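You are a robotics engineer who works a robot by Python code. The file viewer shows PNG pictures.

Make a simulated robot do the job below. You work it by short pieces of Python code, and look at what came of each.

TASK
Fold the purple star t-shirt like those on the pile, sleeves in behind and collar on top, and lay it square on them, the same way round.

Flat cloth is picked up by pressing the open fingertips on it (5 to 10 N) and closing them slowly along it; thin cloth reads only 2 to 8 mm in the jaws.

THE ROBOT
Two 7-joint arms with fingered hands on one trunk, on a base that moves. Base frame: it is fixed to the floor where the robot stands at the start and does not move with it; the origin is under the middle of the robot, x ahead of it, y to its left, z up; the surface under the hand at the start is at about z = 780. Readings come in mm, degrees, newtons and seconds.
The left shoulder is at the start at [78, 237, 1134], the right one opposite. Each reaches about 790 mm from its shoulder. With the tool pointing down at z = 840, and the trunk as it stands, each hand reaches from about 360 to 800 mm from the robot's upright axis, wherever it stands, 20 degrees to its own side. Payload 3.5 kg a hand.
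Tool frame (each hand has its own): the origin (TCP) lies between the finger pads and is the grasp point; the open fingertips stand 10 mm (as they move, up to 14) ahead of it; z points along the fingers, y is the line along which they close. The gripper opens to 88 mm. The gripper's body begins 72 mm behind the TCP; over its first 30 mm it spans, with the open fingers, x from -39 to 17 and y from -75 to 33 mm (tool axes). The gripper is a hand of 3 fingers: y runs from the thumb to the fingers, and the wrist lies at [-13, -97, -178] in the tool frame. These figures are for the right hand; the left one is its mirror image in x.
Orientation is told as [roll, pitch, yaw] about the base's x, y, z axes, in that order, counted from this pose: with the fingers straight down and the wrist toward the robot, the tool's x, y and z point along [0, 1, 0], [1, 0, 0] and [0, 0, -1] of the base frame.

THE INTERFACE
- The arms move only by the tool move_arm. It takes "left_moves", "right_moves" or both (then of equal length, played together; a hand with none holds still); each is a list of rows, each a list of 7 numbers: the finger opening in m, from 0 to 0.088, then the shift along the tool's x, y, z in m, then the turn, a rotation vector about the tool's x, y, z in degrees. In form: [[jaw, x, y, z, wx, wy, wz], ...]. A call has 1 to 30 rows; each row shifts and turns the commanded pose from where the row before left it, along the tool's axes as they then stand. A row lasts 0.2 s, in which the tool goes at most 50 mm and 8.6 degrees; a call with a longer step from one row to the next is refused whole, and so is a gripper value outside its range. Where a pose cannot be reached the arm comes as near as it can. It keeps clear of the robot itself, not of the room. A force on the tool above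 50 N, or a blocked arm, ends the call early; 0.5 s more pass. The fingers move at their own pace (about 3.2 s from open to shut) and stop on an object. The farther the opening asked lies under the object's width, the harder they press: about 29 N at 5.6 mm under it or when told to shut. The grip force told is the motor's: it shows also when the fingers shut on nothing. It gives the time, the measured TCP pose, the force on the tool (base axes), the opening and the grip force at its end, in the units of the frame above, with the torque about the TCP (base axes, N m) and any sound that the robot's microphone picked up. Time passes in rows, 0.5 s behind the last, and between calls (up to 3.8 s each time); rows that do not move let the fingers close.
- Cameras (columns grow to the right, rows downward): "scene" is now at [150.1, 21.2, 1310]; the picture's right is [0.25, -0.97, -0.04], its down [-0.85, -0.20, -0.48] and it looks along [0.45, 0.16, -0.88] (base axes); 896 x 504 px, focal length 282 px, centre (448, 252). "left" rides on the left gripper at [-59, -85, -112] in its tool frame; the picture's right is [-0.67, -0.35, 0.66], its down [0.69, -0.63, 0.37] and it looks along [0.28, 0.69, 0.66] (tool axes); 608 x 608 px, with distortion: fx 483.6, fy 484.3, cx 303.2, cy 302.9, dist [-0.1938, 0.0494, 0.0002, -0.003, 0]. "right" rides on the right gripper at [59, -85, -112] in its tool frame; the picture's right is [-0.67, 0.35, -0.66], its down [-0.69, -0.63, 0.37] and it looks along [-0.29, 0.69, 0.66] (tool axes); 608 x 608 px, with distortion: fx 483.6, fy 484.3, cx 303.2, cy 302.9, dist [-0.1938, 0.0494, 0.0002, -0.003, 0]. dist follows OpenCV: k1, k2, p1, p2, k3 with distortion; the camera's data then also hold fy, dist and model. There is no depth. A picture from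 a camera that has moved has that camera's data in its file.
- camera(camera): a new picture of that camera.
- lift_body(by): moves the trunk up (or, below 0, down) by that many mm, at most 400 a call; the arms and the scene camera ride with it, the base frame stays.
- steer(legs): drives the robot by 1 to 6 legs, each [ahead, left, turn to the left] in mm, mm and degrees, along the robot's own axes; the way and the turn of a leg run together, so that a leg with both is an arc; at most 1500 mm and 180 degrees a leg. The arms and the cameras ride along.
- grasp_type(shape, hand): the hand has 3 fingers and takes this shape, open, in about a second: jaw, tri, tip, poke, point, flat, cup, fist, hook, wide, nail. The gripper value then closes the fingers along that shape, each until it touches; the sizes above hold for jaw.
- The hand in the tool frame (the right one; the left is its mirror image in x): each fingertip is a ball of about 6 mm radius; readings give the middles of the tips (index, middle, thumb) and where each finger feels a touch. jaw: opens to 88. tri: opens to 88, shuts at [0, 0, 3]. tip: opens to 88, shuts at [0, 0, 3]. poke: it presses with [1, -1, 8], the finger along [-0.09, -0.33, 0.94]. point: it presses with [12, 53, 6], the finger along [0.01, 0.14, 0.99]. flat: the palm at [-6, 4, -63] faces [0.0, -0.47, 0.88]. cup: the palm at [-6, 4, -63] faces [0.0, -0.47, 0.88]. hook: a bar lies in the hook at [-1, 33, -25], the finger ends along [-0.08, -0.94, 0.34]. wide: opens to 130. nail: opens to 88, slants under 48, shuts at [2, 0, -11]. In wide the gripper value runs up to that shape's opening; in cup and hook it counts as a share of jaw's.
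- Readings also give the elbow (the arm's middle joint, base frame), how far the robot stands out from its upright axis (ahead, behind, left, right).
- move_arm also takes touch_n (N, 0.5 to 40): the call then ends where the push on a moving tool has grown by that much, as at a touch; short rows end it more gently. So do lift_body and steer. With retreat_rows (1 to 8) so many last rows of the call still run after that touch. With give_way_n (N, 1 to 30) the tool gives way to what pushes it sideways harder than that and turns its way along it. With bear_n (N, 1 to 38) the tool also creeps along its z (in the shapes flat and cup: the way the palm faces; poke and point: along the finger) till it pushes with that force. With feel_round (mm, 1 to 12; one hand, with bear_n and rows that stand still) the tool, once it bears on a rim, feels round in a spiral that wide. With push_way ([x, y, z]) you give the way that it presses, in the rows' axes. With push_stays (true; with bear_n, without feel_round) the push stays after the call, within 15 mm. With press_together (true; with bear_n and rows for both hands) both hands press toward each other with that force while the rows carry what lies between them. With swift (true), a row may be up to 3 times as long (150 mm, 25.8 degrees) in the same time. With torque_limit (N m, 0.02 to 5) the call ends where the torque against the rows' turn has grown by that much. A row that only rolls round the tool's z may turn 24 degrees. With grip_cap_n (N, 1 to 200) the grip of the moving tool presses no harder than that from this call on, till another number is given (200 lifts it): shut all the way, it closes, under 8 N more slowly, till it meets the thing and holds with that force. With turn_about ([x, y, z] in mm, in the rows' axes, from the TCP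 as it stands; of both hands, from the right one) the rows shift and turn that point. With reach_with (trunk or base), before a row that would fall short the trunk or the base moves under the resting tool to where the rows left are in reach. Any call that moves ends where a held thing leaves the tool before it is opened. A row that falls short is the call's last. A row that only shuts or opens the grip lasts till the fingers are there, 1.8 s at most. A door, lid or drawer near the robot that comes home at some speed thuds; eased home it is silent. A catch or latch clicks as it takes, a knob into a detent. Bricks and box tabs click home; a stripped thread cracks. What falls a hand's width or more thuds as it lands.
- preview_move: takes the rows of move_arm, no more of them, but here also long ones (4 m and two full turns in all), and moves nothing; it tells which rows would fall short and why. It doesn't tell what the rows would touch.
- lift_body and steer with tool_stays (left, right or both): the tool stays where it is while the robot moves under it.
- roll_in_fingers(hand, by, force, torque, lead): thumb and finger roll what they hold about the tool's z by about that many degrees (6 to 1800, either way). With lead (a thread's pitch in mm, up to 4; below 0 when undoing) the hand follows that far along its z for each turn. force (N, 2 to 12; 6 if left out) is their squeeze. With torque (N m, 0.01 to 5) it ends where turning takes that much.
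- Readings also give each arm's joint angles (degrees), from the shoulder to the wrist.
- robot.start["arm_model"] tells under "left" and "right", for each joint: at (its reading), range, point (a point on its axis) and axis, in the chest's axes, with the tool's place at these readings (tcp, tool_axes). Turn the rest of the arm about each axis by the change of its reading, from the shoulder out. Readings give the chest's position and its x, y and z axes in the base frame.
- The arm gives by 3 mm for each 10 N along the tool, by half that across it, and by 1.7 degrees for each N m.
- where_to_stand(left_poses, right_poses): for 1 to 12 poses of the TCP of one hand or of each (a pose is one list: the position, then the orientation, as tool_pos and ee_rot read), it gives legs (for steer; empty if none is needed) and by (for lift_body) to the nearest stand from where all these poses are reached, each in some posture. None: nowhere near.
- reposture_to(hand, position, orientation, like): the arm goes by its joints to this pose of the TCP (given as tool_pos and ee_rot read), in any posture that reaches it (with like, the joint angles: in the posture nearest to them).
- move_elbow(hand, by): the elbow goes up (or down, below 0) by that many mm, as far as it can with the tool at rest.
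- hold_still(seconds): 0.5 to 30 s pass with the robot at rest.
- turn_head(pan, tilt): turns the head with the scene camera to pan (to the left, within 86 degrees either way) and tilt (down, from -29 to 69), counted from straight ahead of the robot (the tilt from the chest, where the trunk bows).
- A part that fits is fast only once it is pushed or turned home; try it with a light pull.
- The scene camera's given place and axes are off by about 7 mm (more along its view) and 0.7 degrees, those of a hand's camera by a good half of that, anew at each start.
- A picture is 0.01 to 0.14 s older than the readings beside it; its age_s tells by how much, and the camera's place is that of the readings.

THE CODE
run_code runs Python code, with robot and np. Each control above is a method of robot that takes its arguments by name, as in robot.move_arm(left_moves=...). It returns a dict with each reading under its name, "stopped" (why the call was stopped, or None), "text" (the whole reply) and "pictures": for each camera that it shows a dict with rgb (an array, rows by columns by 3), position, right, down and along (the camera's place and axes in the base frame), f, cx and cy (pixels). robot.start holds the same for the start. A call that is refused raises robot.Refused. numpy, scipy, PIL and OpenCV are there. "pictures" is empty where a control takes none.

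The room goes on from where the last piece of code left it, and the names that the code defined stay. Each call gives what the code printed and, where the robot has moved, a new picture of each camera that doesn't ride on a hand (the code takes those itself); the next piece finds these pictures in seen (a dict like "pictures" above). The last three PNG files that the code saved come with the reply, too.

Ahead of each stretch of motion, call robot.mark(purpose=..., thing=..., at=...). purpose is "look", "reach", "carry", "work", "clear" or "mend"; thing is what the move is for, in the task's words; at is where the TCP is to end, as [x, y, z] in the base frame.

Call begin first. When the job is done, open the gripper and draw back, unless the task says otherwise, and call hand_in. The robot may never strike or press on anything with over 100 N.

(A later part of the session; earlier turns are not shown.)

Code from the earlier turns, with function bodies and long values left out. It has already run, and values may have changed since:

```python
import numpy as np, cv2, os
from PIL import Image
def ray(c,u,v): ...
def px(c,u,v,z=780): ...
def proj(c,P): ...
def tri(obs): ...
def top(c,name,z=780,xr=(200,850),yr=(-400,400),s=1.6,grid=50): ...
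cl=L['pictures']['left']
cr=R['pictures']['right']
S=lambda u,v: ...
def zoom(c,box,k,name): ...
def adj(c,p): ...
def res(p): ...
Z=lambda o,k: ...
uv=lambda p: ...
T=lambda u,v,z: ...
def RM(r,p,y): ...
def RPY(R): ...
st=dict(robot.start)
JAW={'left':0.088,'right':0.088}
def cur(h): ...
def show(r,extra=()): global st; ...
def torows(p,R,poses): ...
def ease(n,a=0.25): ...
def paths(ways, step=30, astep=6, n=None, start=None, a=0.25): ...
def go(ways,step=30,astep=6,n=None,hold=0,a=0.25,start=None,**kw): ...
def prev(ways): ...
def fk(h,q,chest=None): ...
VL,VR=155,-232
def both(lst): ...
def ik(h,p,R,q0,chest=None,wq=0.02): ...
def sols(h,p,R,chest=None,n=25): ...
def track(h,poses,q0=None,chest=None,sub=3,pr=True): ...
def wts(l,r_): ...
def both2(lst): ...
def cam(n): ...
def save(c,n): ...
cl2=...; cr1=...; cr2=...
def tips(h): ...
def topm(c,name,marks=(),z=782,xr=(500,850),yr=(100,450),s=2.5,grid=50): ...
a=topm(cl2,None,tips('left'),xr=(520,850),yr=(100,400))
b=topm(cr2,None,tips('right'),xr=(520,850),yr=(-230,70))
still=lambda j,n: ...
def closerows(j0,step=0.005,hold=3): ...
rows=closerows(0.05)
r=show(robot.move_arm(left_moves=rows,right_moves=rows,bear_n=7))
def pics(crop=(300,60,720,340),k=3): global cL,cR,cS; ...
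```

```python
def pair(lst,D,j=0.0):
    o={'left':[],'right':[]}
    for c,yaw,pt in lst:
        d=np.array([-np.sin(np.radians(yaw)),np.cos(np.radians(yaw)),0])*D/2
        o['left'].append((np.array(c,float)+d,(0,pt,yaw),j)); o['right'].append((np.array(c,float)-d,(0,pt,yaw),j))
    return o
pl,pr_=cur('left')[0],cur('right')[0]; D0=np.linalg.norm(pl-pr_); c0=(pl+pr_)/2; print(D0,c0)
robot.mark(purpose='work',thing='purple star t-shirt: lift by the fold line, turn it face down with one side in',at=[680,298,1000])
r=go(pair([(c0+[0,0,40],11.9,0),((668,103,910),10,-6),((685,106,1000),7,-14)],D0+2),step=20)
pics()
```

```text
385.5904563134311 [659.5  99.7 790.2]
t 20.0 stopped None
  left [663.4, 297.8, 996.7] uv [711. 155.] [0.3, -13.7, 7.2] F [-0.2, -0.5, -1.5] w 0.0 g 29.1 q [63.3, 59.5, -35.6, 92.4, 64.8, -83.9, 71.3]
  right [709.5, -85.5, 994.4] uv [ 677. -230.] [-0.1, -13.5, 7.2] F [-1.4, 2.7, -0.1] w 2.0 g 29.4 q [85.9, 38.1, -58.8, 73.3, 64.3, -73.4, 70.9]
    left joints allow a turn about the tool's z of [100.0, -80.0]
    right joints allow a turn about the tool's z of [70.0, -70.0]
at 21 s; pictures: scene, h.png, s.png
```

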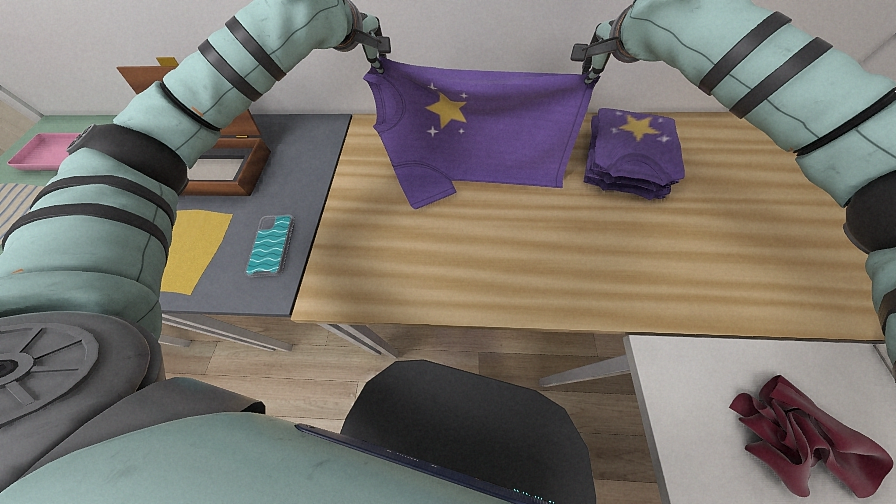

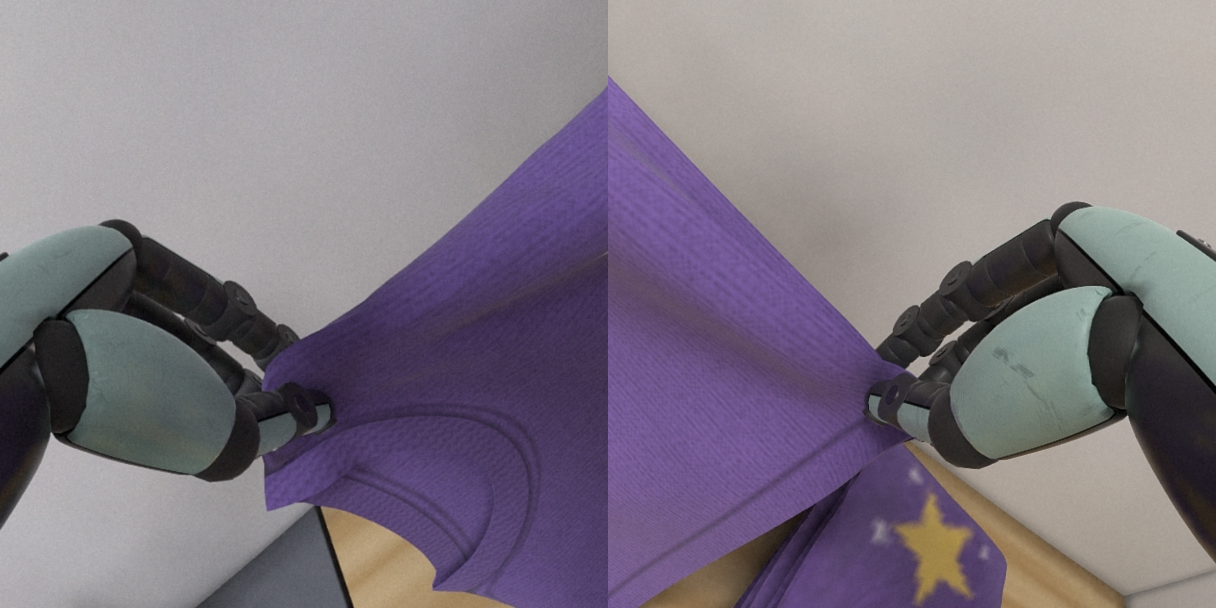

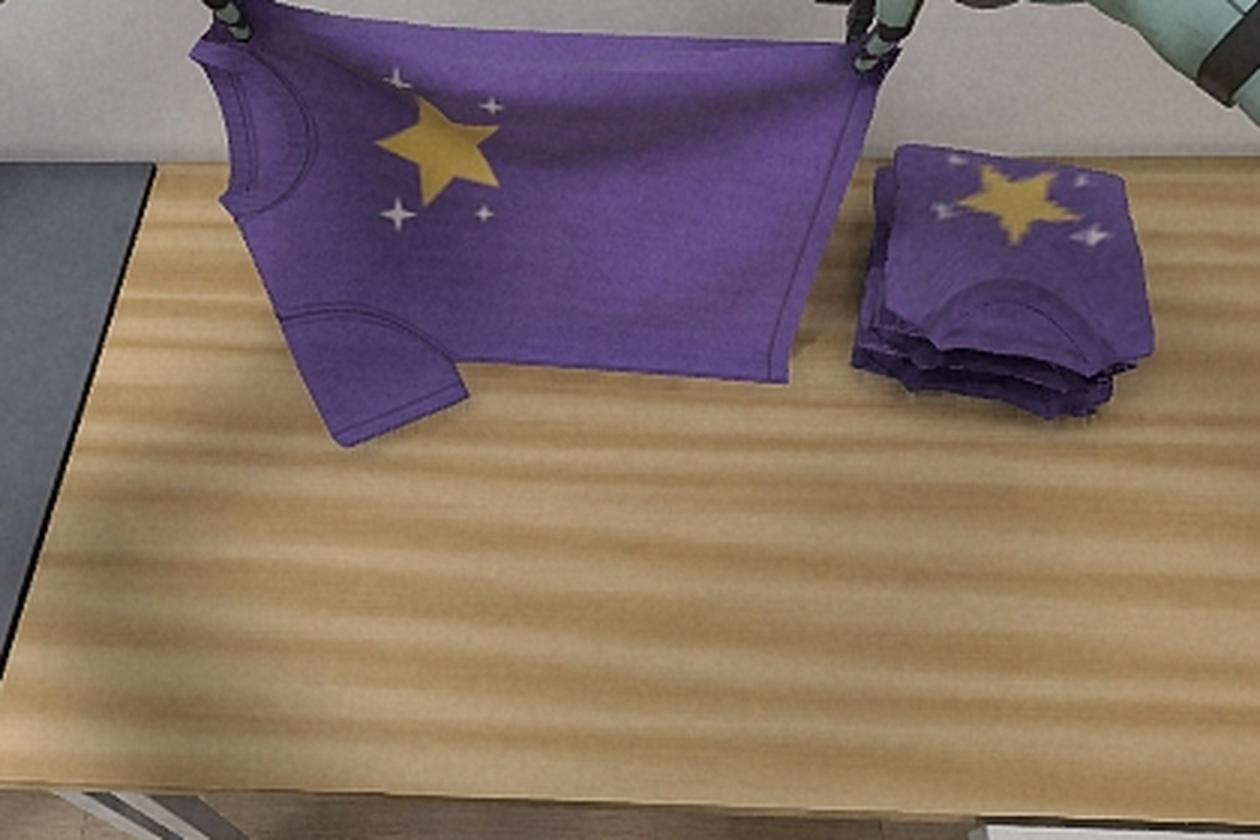

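```python
pileS,pileR=cS,cR
robot.mark(purpose='work',thing='purple star t-shirt: lift by the fold line, turn it face down with one side in',at=[765,310,1148])
r=go(pair([((720,112,1090),3,-23),((765,118,1150),0,-30)],D0+2),step=20)
pics(crop=(280,0,720,280))
```

```text
t 24.3 stopped None
  left [764.4, 311.8, 1149.3] uv [812. 147.] [0.0, -30.2, 0.1] F [0.1, -1.0, 0.0] w 0.0 g 29.5 q [81.9, 53.1, -32.9, 64.7, 62.6, -64.0, 41.7]
  right [764.2, -76.1, 1150.5] uv [ 732. -232.] [-0.1, -30.1, 0.0] F [-1.9, -1.1, -1.0] w 1.8 g 29.0 q [99.7, 33.3, -56.5, 60.1, 54.4, -72.1, 73.5]
    left joints allow a turn about the tool's z of [50.0, -80.0]
    right joints allow a turn about the tool's z of [50.0, -60.0]
at 25 s; pictures: scene, h.png, s.png
```

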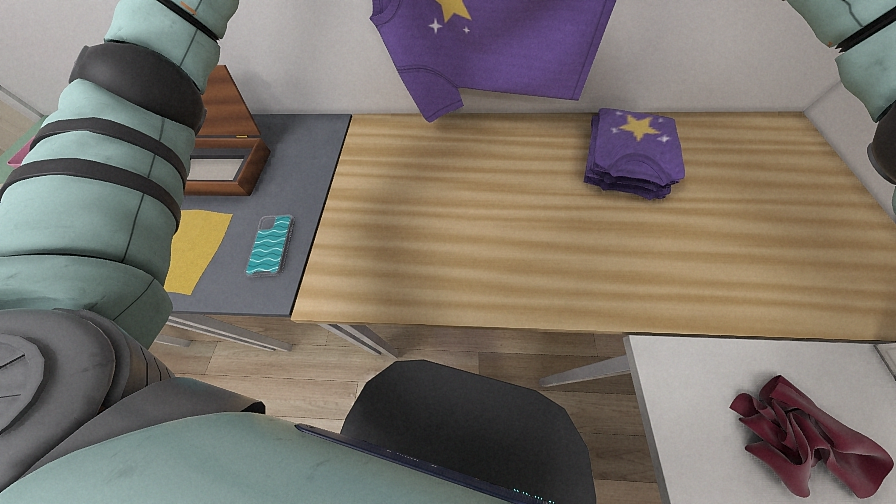

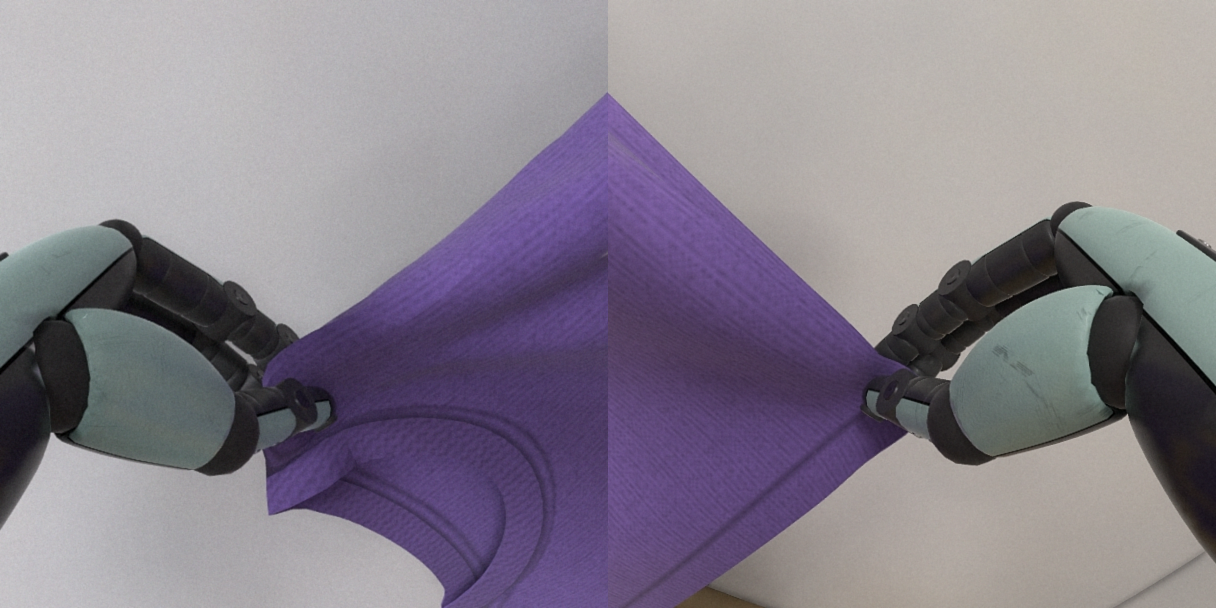

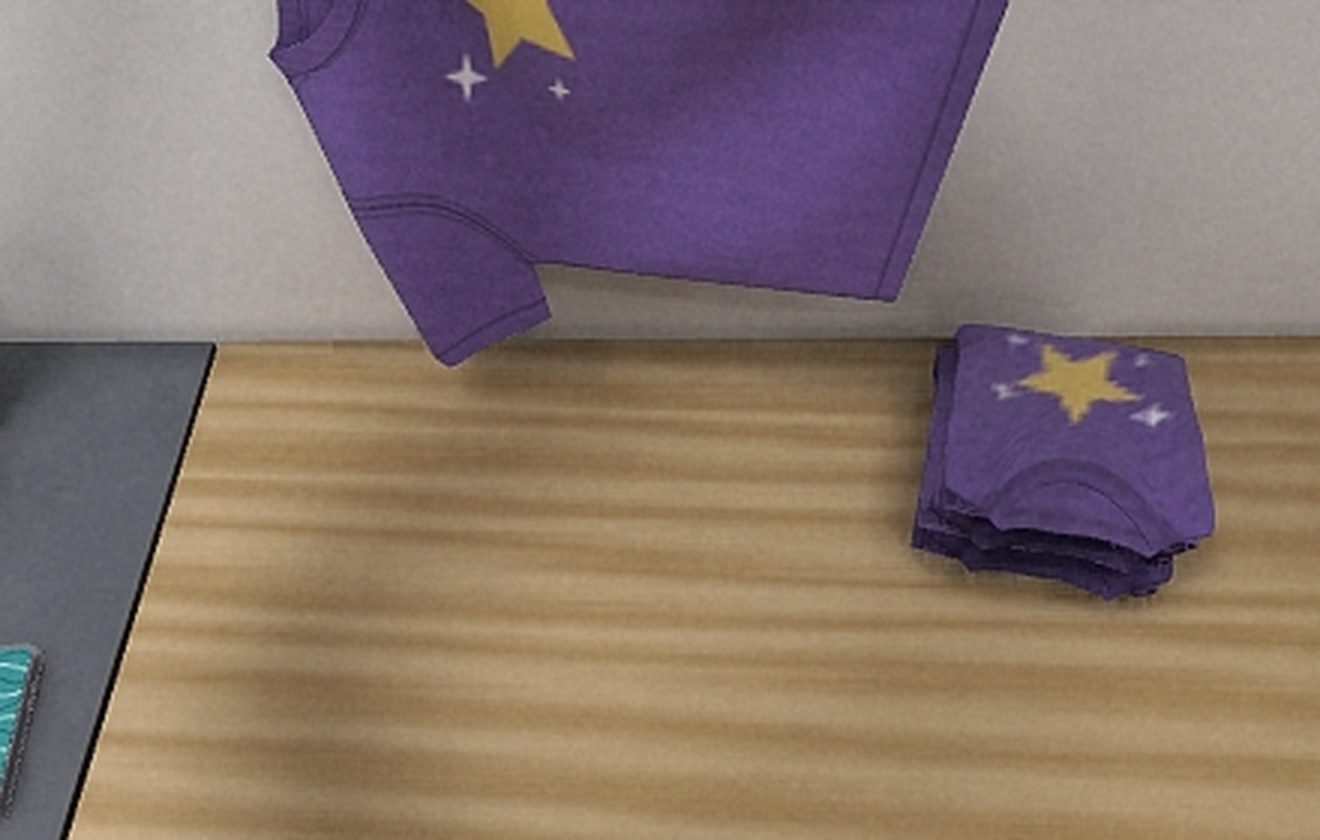

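```python
print([ (z,px(cS,430,121.5,z).round(0)) for z in (790,810,830)])
robot.mark(purpose='work',thing='purple star t-shirt: lay it face down with one side in',at=[420,312,805])
r=go(pair([((748,118,1118),0,-30),((690,118,1066),0,-30),((570,118,945),0,-30)],D0+2),step=22)
pics(crop=(280,40,720,340))
```

```text
[(790, array([790., 258., 790.])), (810, array([765., 249., 810.])), (830, array([741., 240., 830.]))]
t 29.4 stopped None
  left [568.9, 312.0, 945.7] uv [621. 188.] [-0.1, -29.7, -0.3] F [0.1, -1.2, -0.5] w 0.0 g 28.9 q [29.7, 69.7, -22.8, 120.1, 35.4, -61.9, 77.6]
  right [570.6, -74.8, 944.2] uv [ 543. -191.] [-0.1, -30.1, -0.1] F [-2.9, -0.4, 0.9] w 1.8 g 28.8 q [68.7, 43.4, -63.6, 116.4, 37.5, -103.5, 115.5]
    left joints allow a turn about the tool's z of [40.0, -150.0]
    right joints allow a turn about the tool's z of [80.0, -80.0]
at 30 s; pictures: scene, h.png, s.png
```

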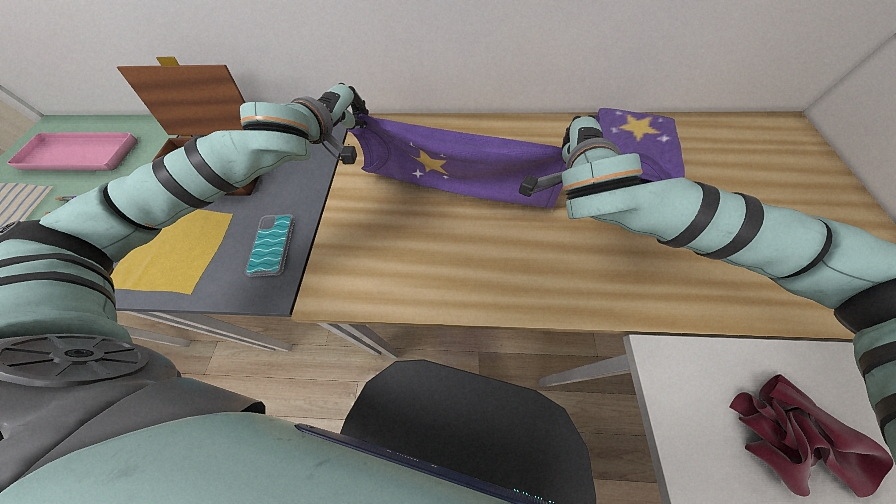

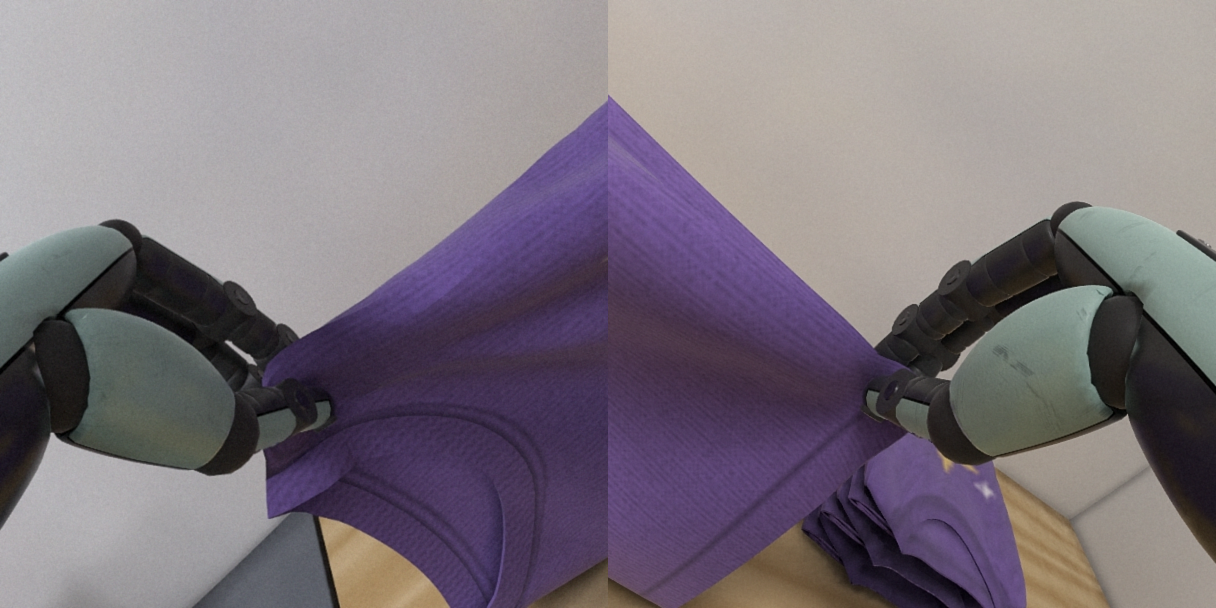

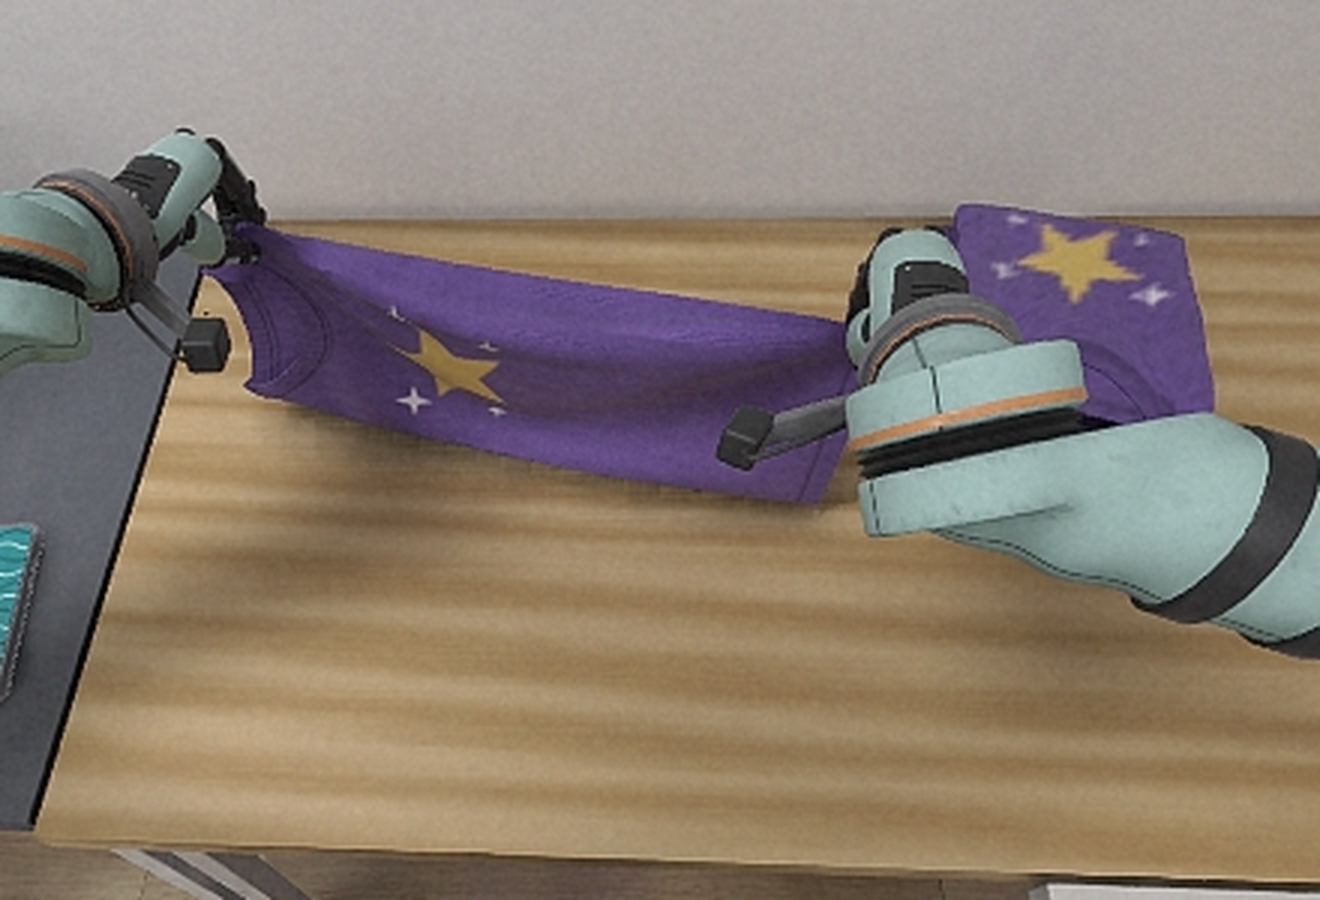

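```python
w=pair([((490,118,872),0,-32),((418,118,808),0,-35)],D0+2)
prev(w)
r=go(w,step=20)
pics(crop=(280,80,720,380))
top(cS,'a.png',z=783,xr=(300,850),yr=(-250,450),s=1.8)
```

```text
every row is in reach
left fingertips at the last pose, as now bent (base frame): [[430.0, 307.0, 810.0], [420.0, 322.0, 807.0], [418.0, 308.0, 804.0]]
right fingertips at the last pose, as now bent (base frame): [[429.0, -70.0, 810.0], [427.0, -81.0, 809.0], [415.0, -74.0, 804.0]]
t 33.6 stopped None
  left [418.6, 311.9, 807.6] uv [474. 219.] [0.4, -34.9, -0.3] F [-0.3, -0.3, 0.0] w 0.0 g 28.8 q [-11.5, 56.2, -18.6, 129.7, -18.2, -45.8, 90.3]
  right [418.7, -75.6, 807.5] uv [ 394. -160.] [0.3, -35.1, 0.0] F [-3.1, -0.1, 1.1] w 1.8 g 29.0 q [45.6, 38.0, -83.3, 126.0, 6.7, -118.7, 133.9]
    left joints allow a turn about the tool's z of [260.0, -90.0]
    right joints allow a turn about the tool's z of [80.0, -180.0]
at 34 s; pictures: scene, h.png, s.png, a.png
```

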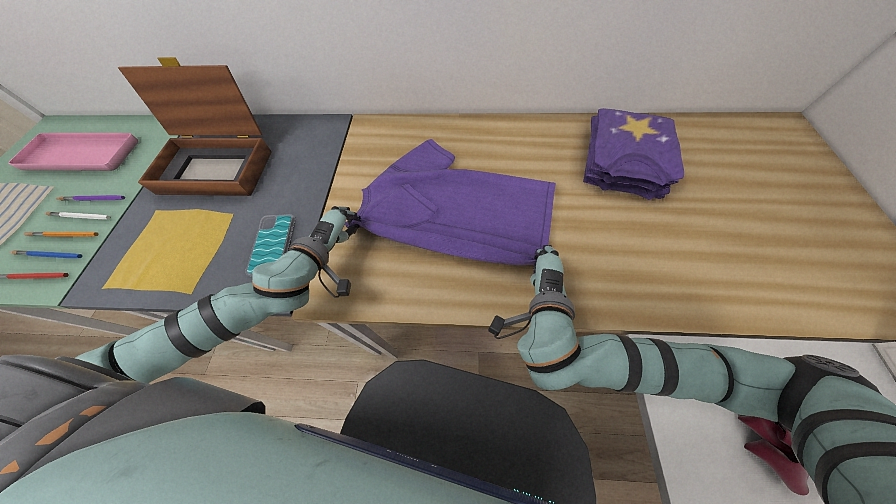

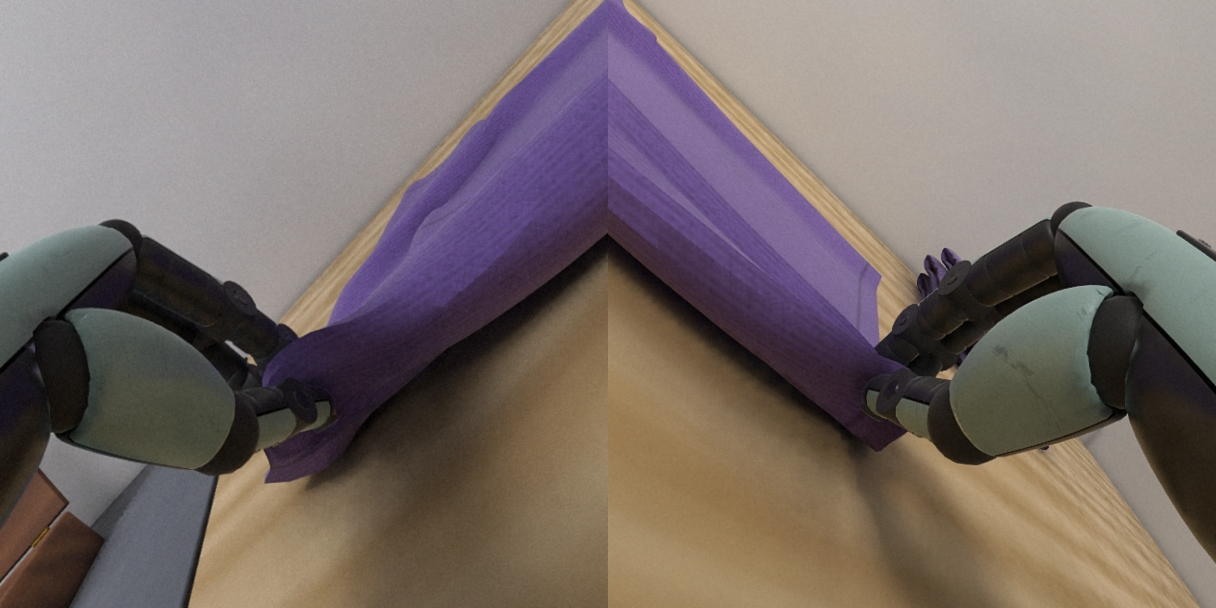

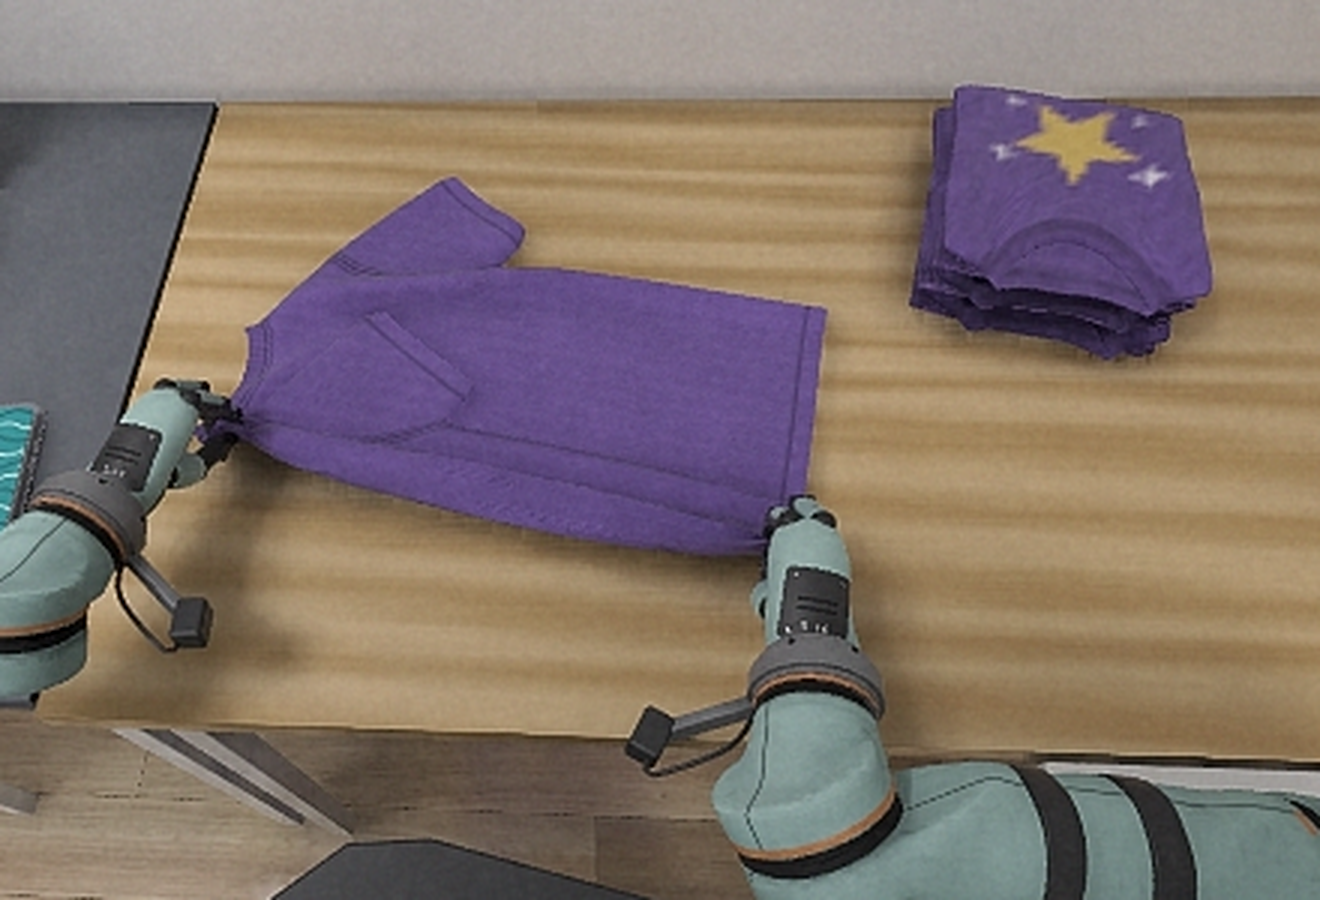

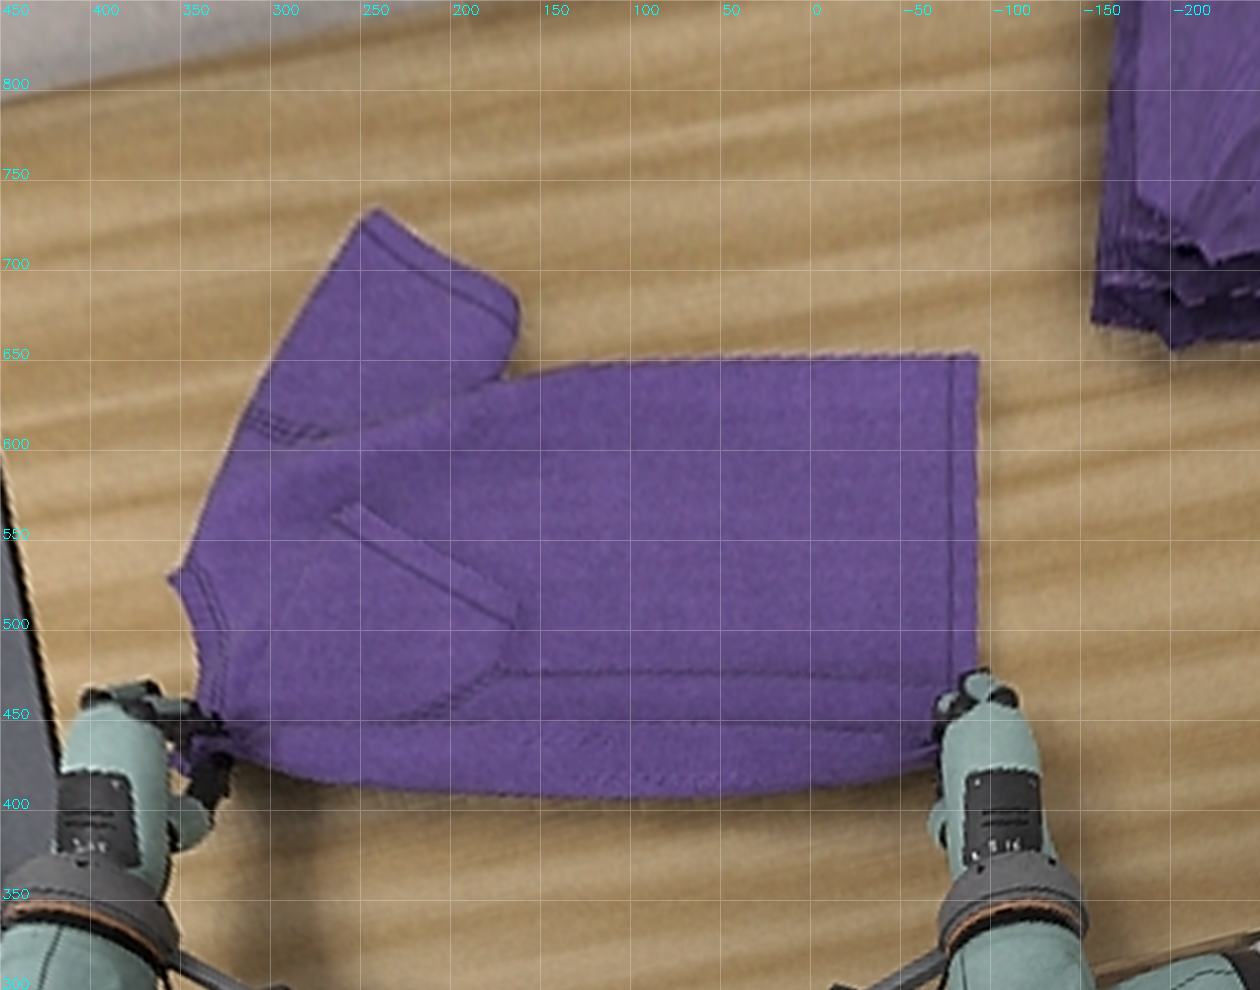

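```python
r=go(pair([((404,118,806),0,-35)],D0+2),step=8)
robot.mark(purpose='clear',thing='purple star t-shirt, first fold',at=[395,335,880])
r=show(robot.move_arm(left_moves=still(0.034,2),right_moves=still(0.034,2))); JAW.update(left=.034,right=.034)
w={'left':[((386,324,822),(0,-33,0),.036),((385,335,850),(0,-25,0),.036),((430,335,900),(0,-12,0),.036)],
   'right':[((386,-88,822),(0,-33,0),.036),((385,-98,850),(0,-25,0),.036),((430,-98,900),(0,-12,0),.036)]}
prev(w)
r=go(w,step=20)
pics(crop=(280,80,720,380))
top(cS,'a.png',z=783,xr=(300,850),yr=(-250,450),s=1.8)
```

```text
t 35.0 stopped None
  left [403.9, 312.0, 806.2] uv [460. 222.] [-0.3, -35.0, 0.6] F [0.6, -1.1, -0.4] w 0.0 g 28.2 q [-14.9, 55.1, -17.5, 131.2, -20.6, -45.2, 91.0]
  right [404.2, -75.5, 806.2] uv [ 380. -157.] [0.2, -35.0, -0.5] F [-2.2, 1.9, -0.4] w 1.8 g 29.0 q [43.1, 37.1, -83.3, 127.1, 5.5, -121.1, 133.8]
    left joints allow a turn about the tool's z of [260.0, -80.0]
    right joints allow a turn about the tool's z of [80.0, -180.0]
t 36.2 stopped None
  left [404.0, 312.2, 806.3] uv [460. 222.] [-0.3, -35.0, 0.6] F [0.4, -0.8, -0.5] w 34.8 g 0.1 q [-14.9, 55.2, -17.5, 131.1, -20.6, -45.2, 91.0]
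  right [404.4, -75.6, 806.1] uv [ 380. -157.] [0.2, -35.0, -0.5] F [-2.3, 1.6, -0.2] w 35.6 g 0.0 q [43.1, 37.1, -83.3, 127.1, 5.5, -121.1, 133.8]
    left_mean force [0.44, -0.93, -0.44]
    right_mean force [-2.28, 1.72, -0.25]
    left joints allow a turn about the tool's z of [260.0, -80.0]
    right joints allow a turn about the tool's z of [80.0, -180.0]
every row is in reach
left fingertips at the last pose, as now bent (base frame): [[453.0, 329.0, 902.0], [453.0, 343.0, 901.0], [407.0, 335.0, 893.0]]
right fingertips at the last pose, as now bent (base frame): [[453.0, -92.0, 902.0], [453.0, -106.0, 902.0], [406.0, -98.0, 893.0]]
t 38.5 stopped None
  left [430.1, 334.1, 900.2] uv [490. 238.] [-0.2, -12.0, 0.0] F [0.0, -0.3, 0.2] w 36.0 g 0.0 q [5.4, 92.1, -13.3, 137.3, 46.9, -60.2, 88.6]
  right [429.4, -97.0, 900.4] uv [ 400. -183.] [-0.4, -12.0, 0.2] F [1.3, 0.4, 0.4] w 36.6 g 0.1 q [45.6, 36.4, -47.6, 137.5, 59.5, -136.4, 119.2]
    left joints allow a turn about the tool's z of [30.0, -50.0]
    right joints allow a turn about the tool's z of [40.0, -330.0]
at 38 s; pictures: scene, h.png, s.png, a.png
```

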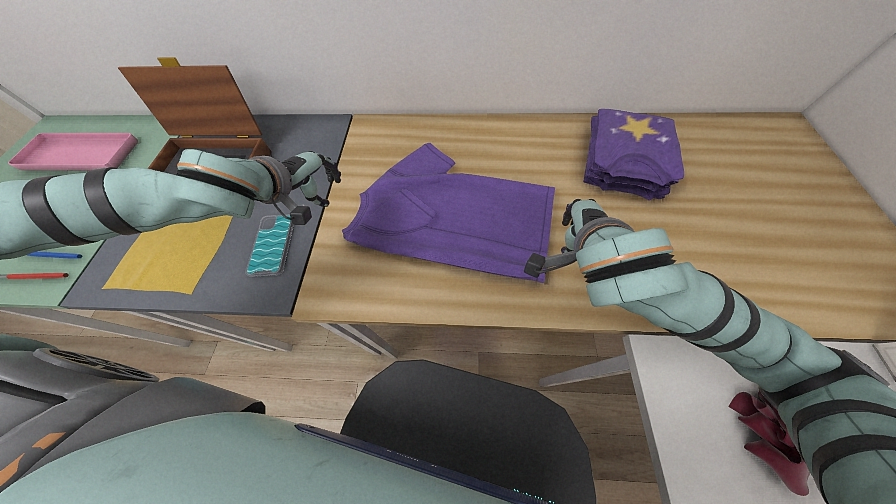

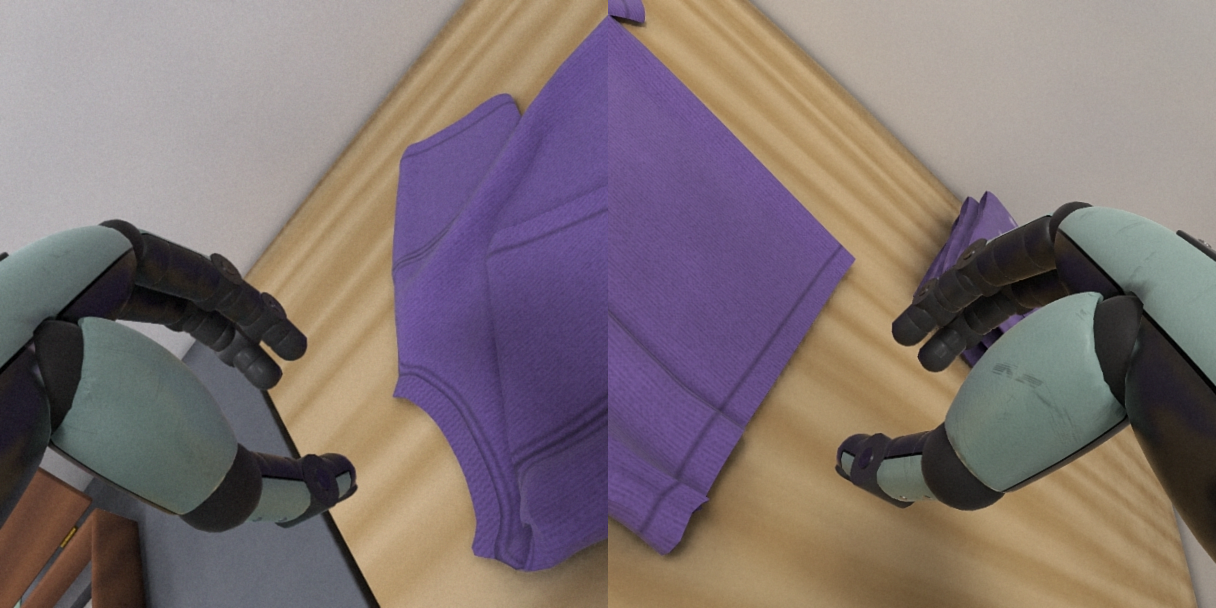

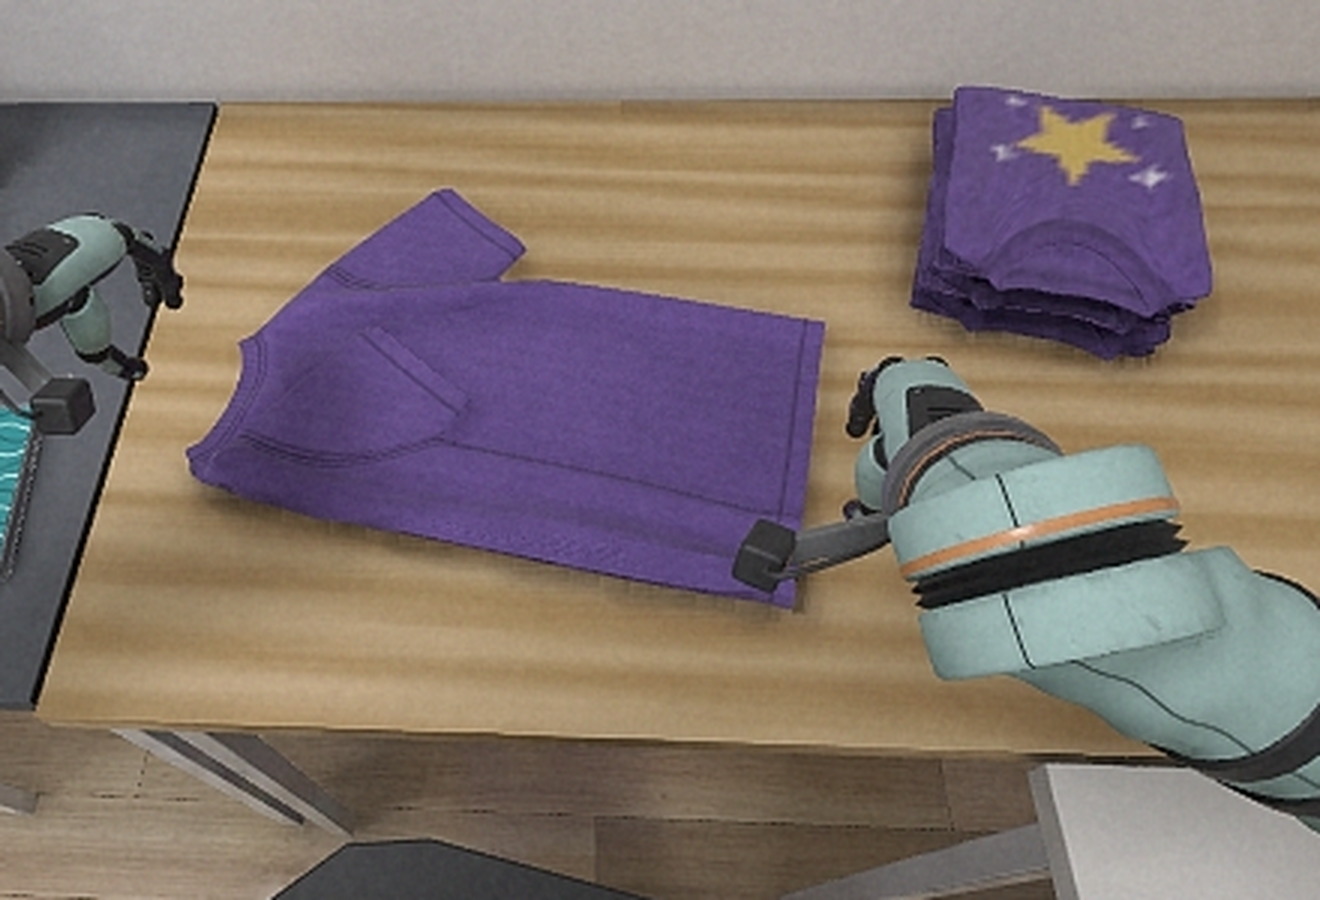

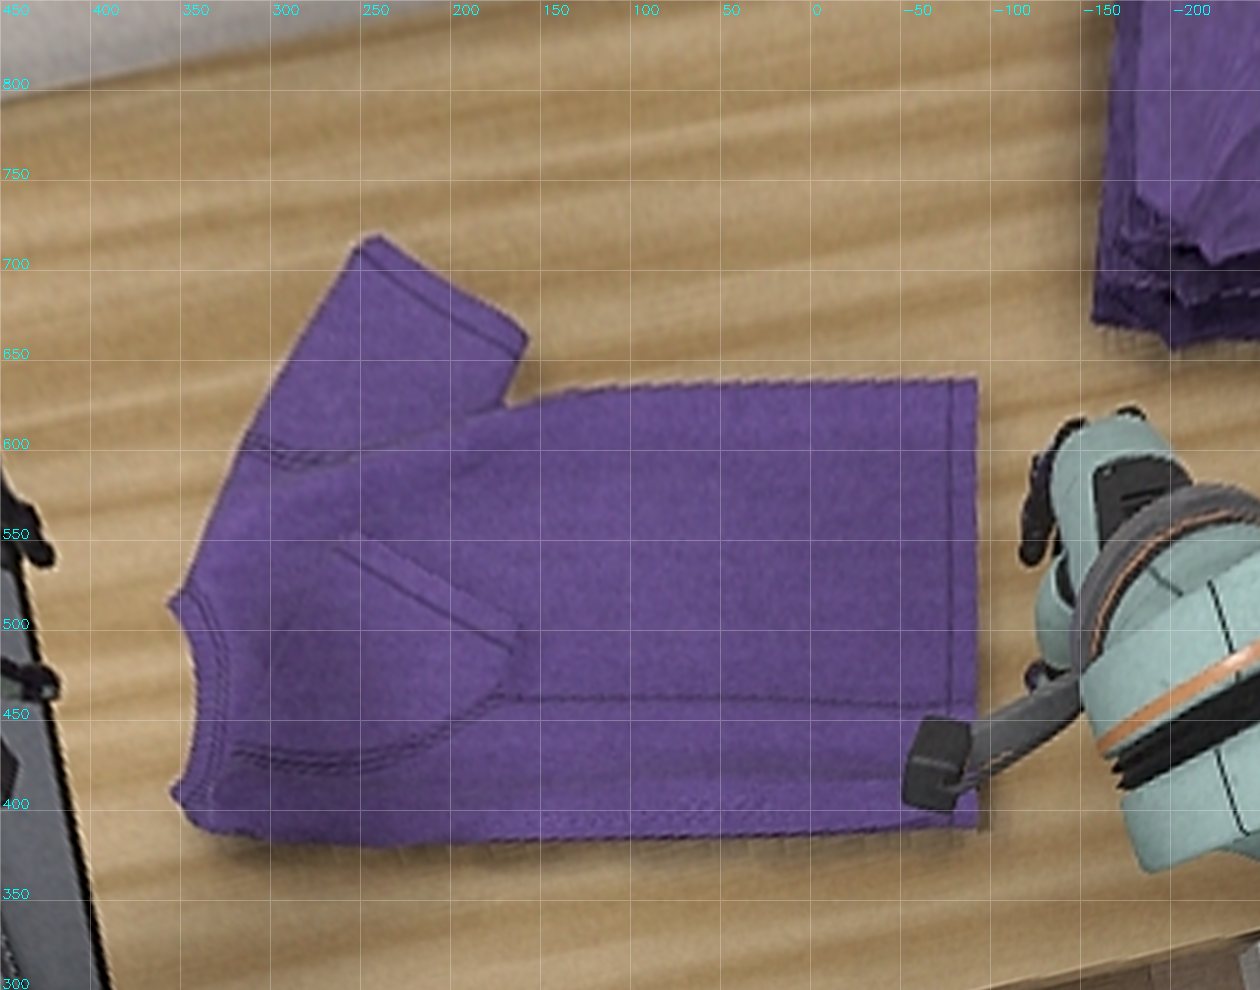

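```python
def pxp(c,u,v,n,d):
    o,r_=ray(c,u,v); n=np.array(n,float); return o+r_*(d-o@n)/(r_@n)
hc=px(cR,855-608,260,782); print('hem corner',hc.round(1))
print('loop profile',[pxp(cR,u-608,v,(0,1,0),-94).round(0).tolist() for u,v in [(744,430),(722,468),(708,495),(694,511),(681,540),(670,555)]])
print('sleeve tip',px(cL,403,152,782).round(0),px(cL,505,94,782).round(0),'collar',px(cL,393,396,782).round(0),px(cL,473,553,782).round(0))
robot.mark(purpose='reach',thing='purple star t-shirt, far sleeve and far hem corner',at=[680,235,790])
w={'left':[((570,280,890),(0,-5,0),.034),((665,240,850),(0,0,1),.034),((680,235,822),(0,0,1),.034)],
   'right':[((530,-82,890),(0,-5,0),.034),((603,-73,850),(0,0,1),.034),((612,-72,822),(0,0,1),.034)]}
prev(w)
r=go(w,step=32)
pics(crop=(280,80,720,380))
a=topm(cL,None,tips('left'),xr=(520,800),yr=(100,360),s=3); b=topm(cR,None,tips('right'),xr=(520,800),yr=(-160,100),s=3)
Image.fromarray(np.hstack([a,b])).save('a.png')
```

```text
hem corner [648.8 -95.2 782. ]
loop profile [[465.0, -94.0, 780.0], [439.0, -94.0, 783.0], [422.0, -94.0, 786.0], [415.0, -94.0, 780.0], [398.0, -94.0, 787.0], [392.0, -94.0, 784.0]]
sleeve tip [724. 242. 782.] [668. 155. 782.] collar [517. 358. 782.] [411. 357. 782.]
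every row is in reach
left fingertips at the last pose, as now bent (base frame): [[704.0, 230.0, 819.0], [703.0, 244.0, 818.0], [655.0, 234.0, 820.0]]
right fingertips at the last pose, as now bent (base frame): [[636.0, -67.0, 819.0], [636.0, -81.0, 819.0], [587.0, -73.0, 820.0]]
t 41.5 stopped None
  left [680.6, 234.4, 822.1] uv [714.  89.] [0.3, -0.2, 0.8] F [-0.2, 0.4, -0.3] w 35.2 g 0.2 q [61.2, 40.3, -42.8, 68.2, 59.5, -71.4, 56.4]
  right [612.2, -72.4, 821.7] uv [ 584. -197.] [0.3, 0.0, 1.0] F [-1.4, 1.6, 0.1] w 34.0 g 0.1 q [61.0, 27.5, -47.7, 83.1, 52.6, -90.7, 82.1]
    left joints allow a turn about the tool's z of [60.0, -70.0]
    right joints allow a turn about the tool's z of [80.0, -100.0]
at 41 s; pictures: scene, h.png, s.png, a.png
```

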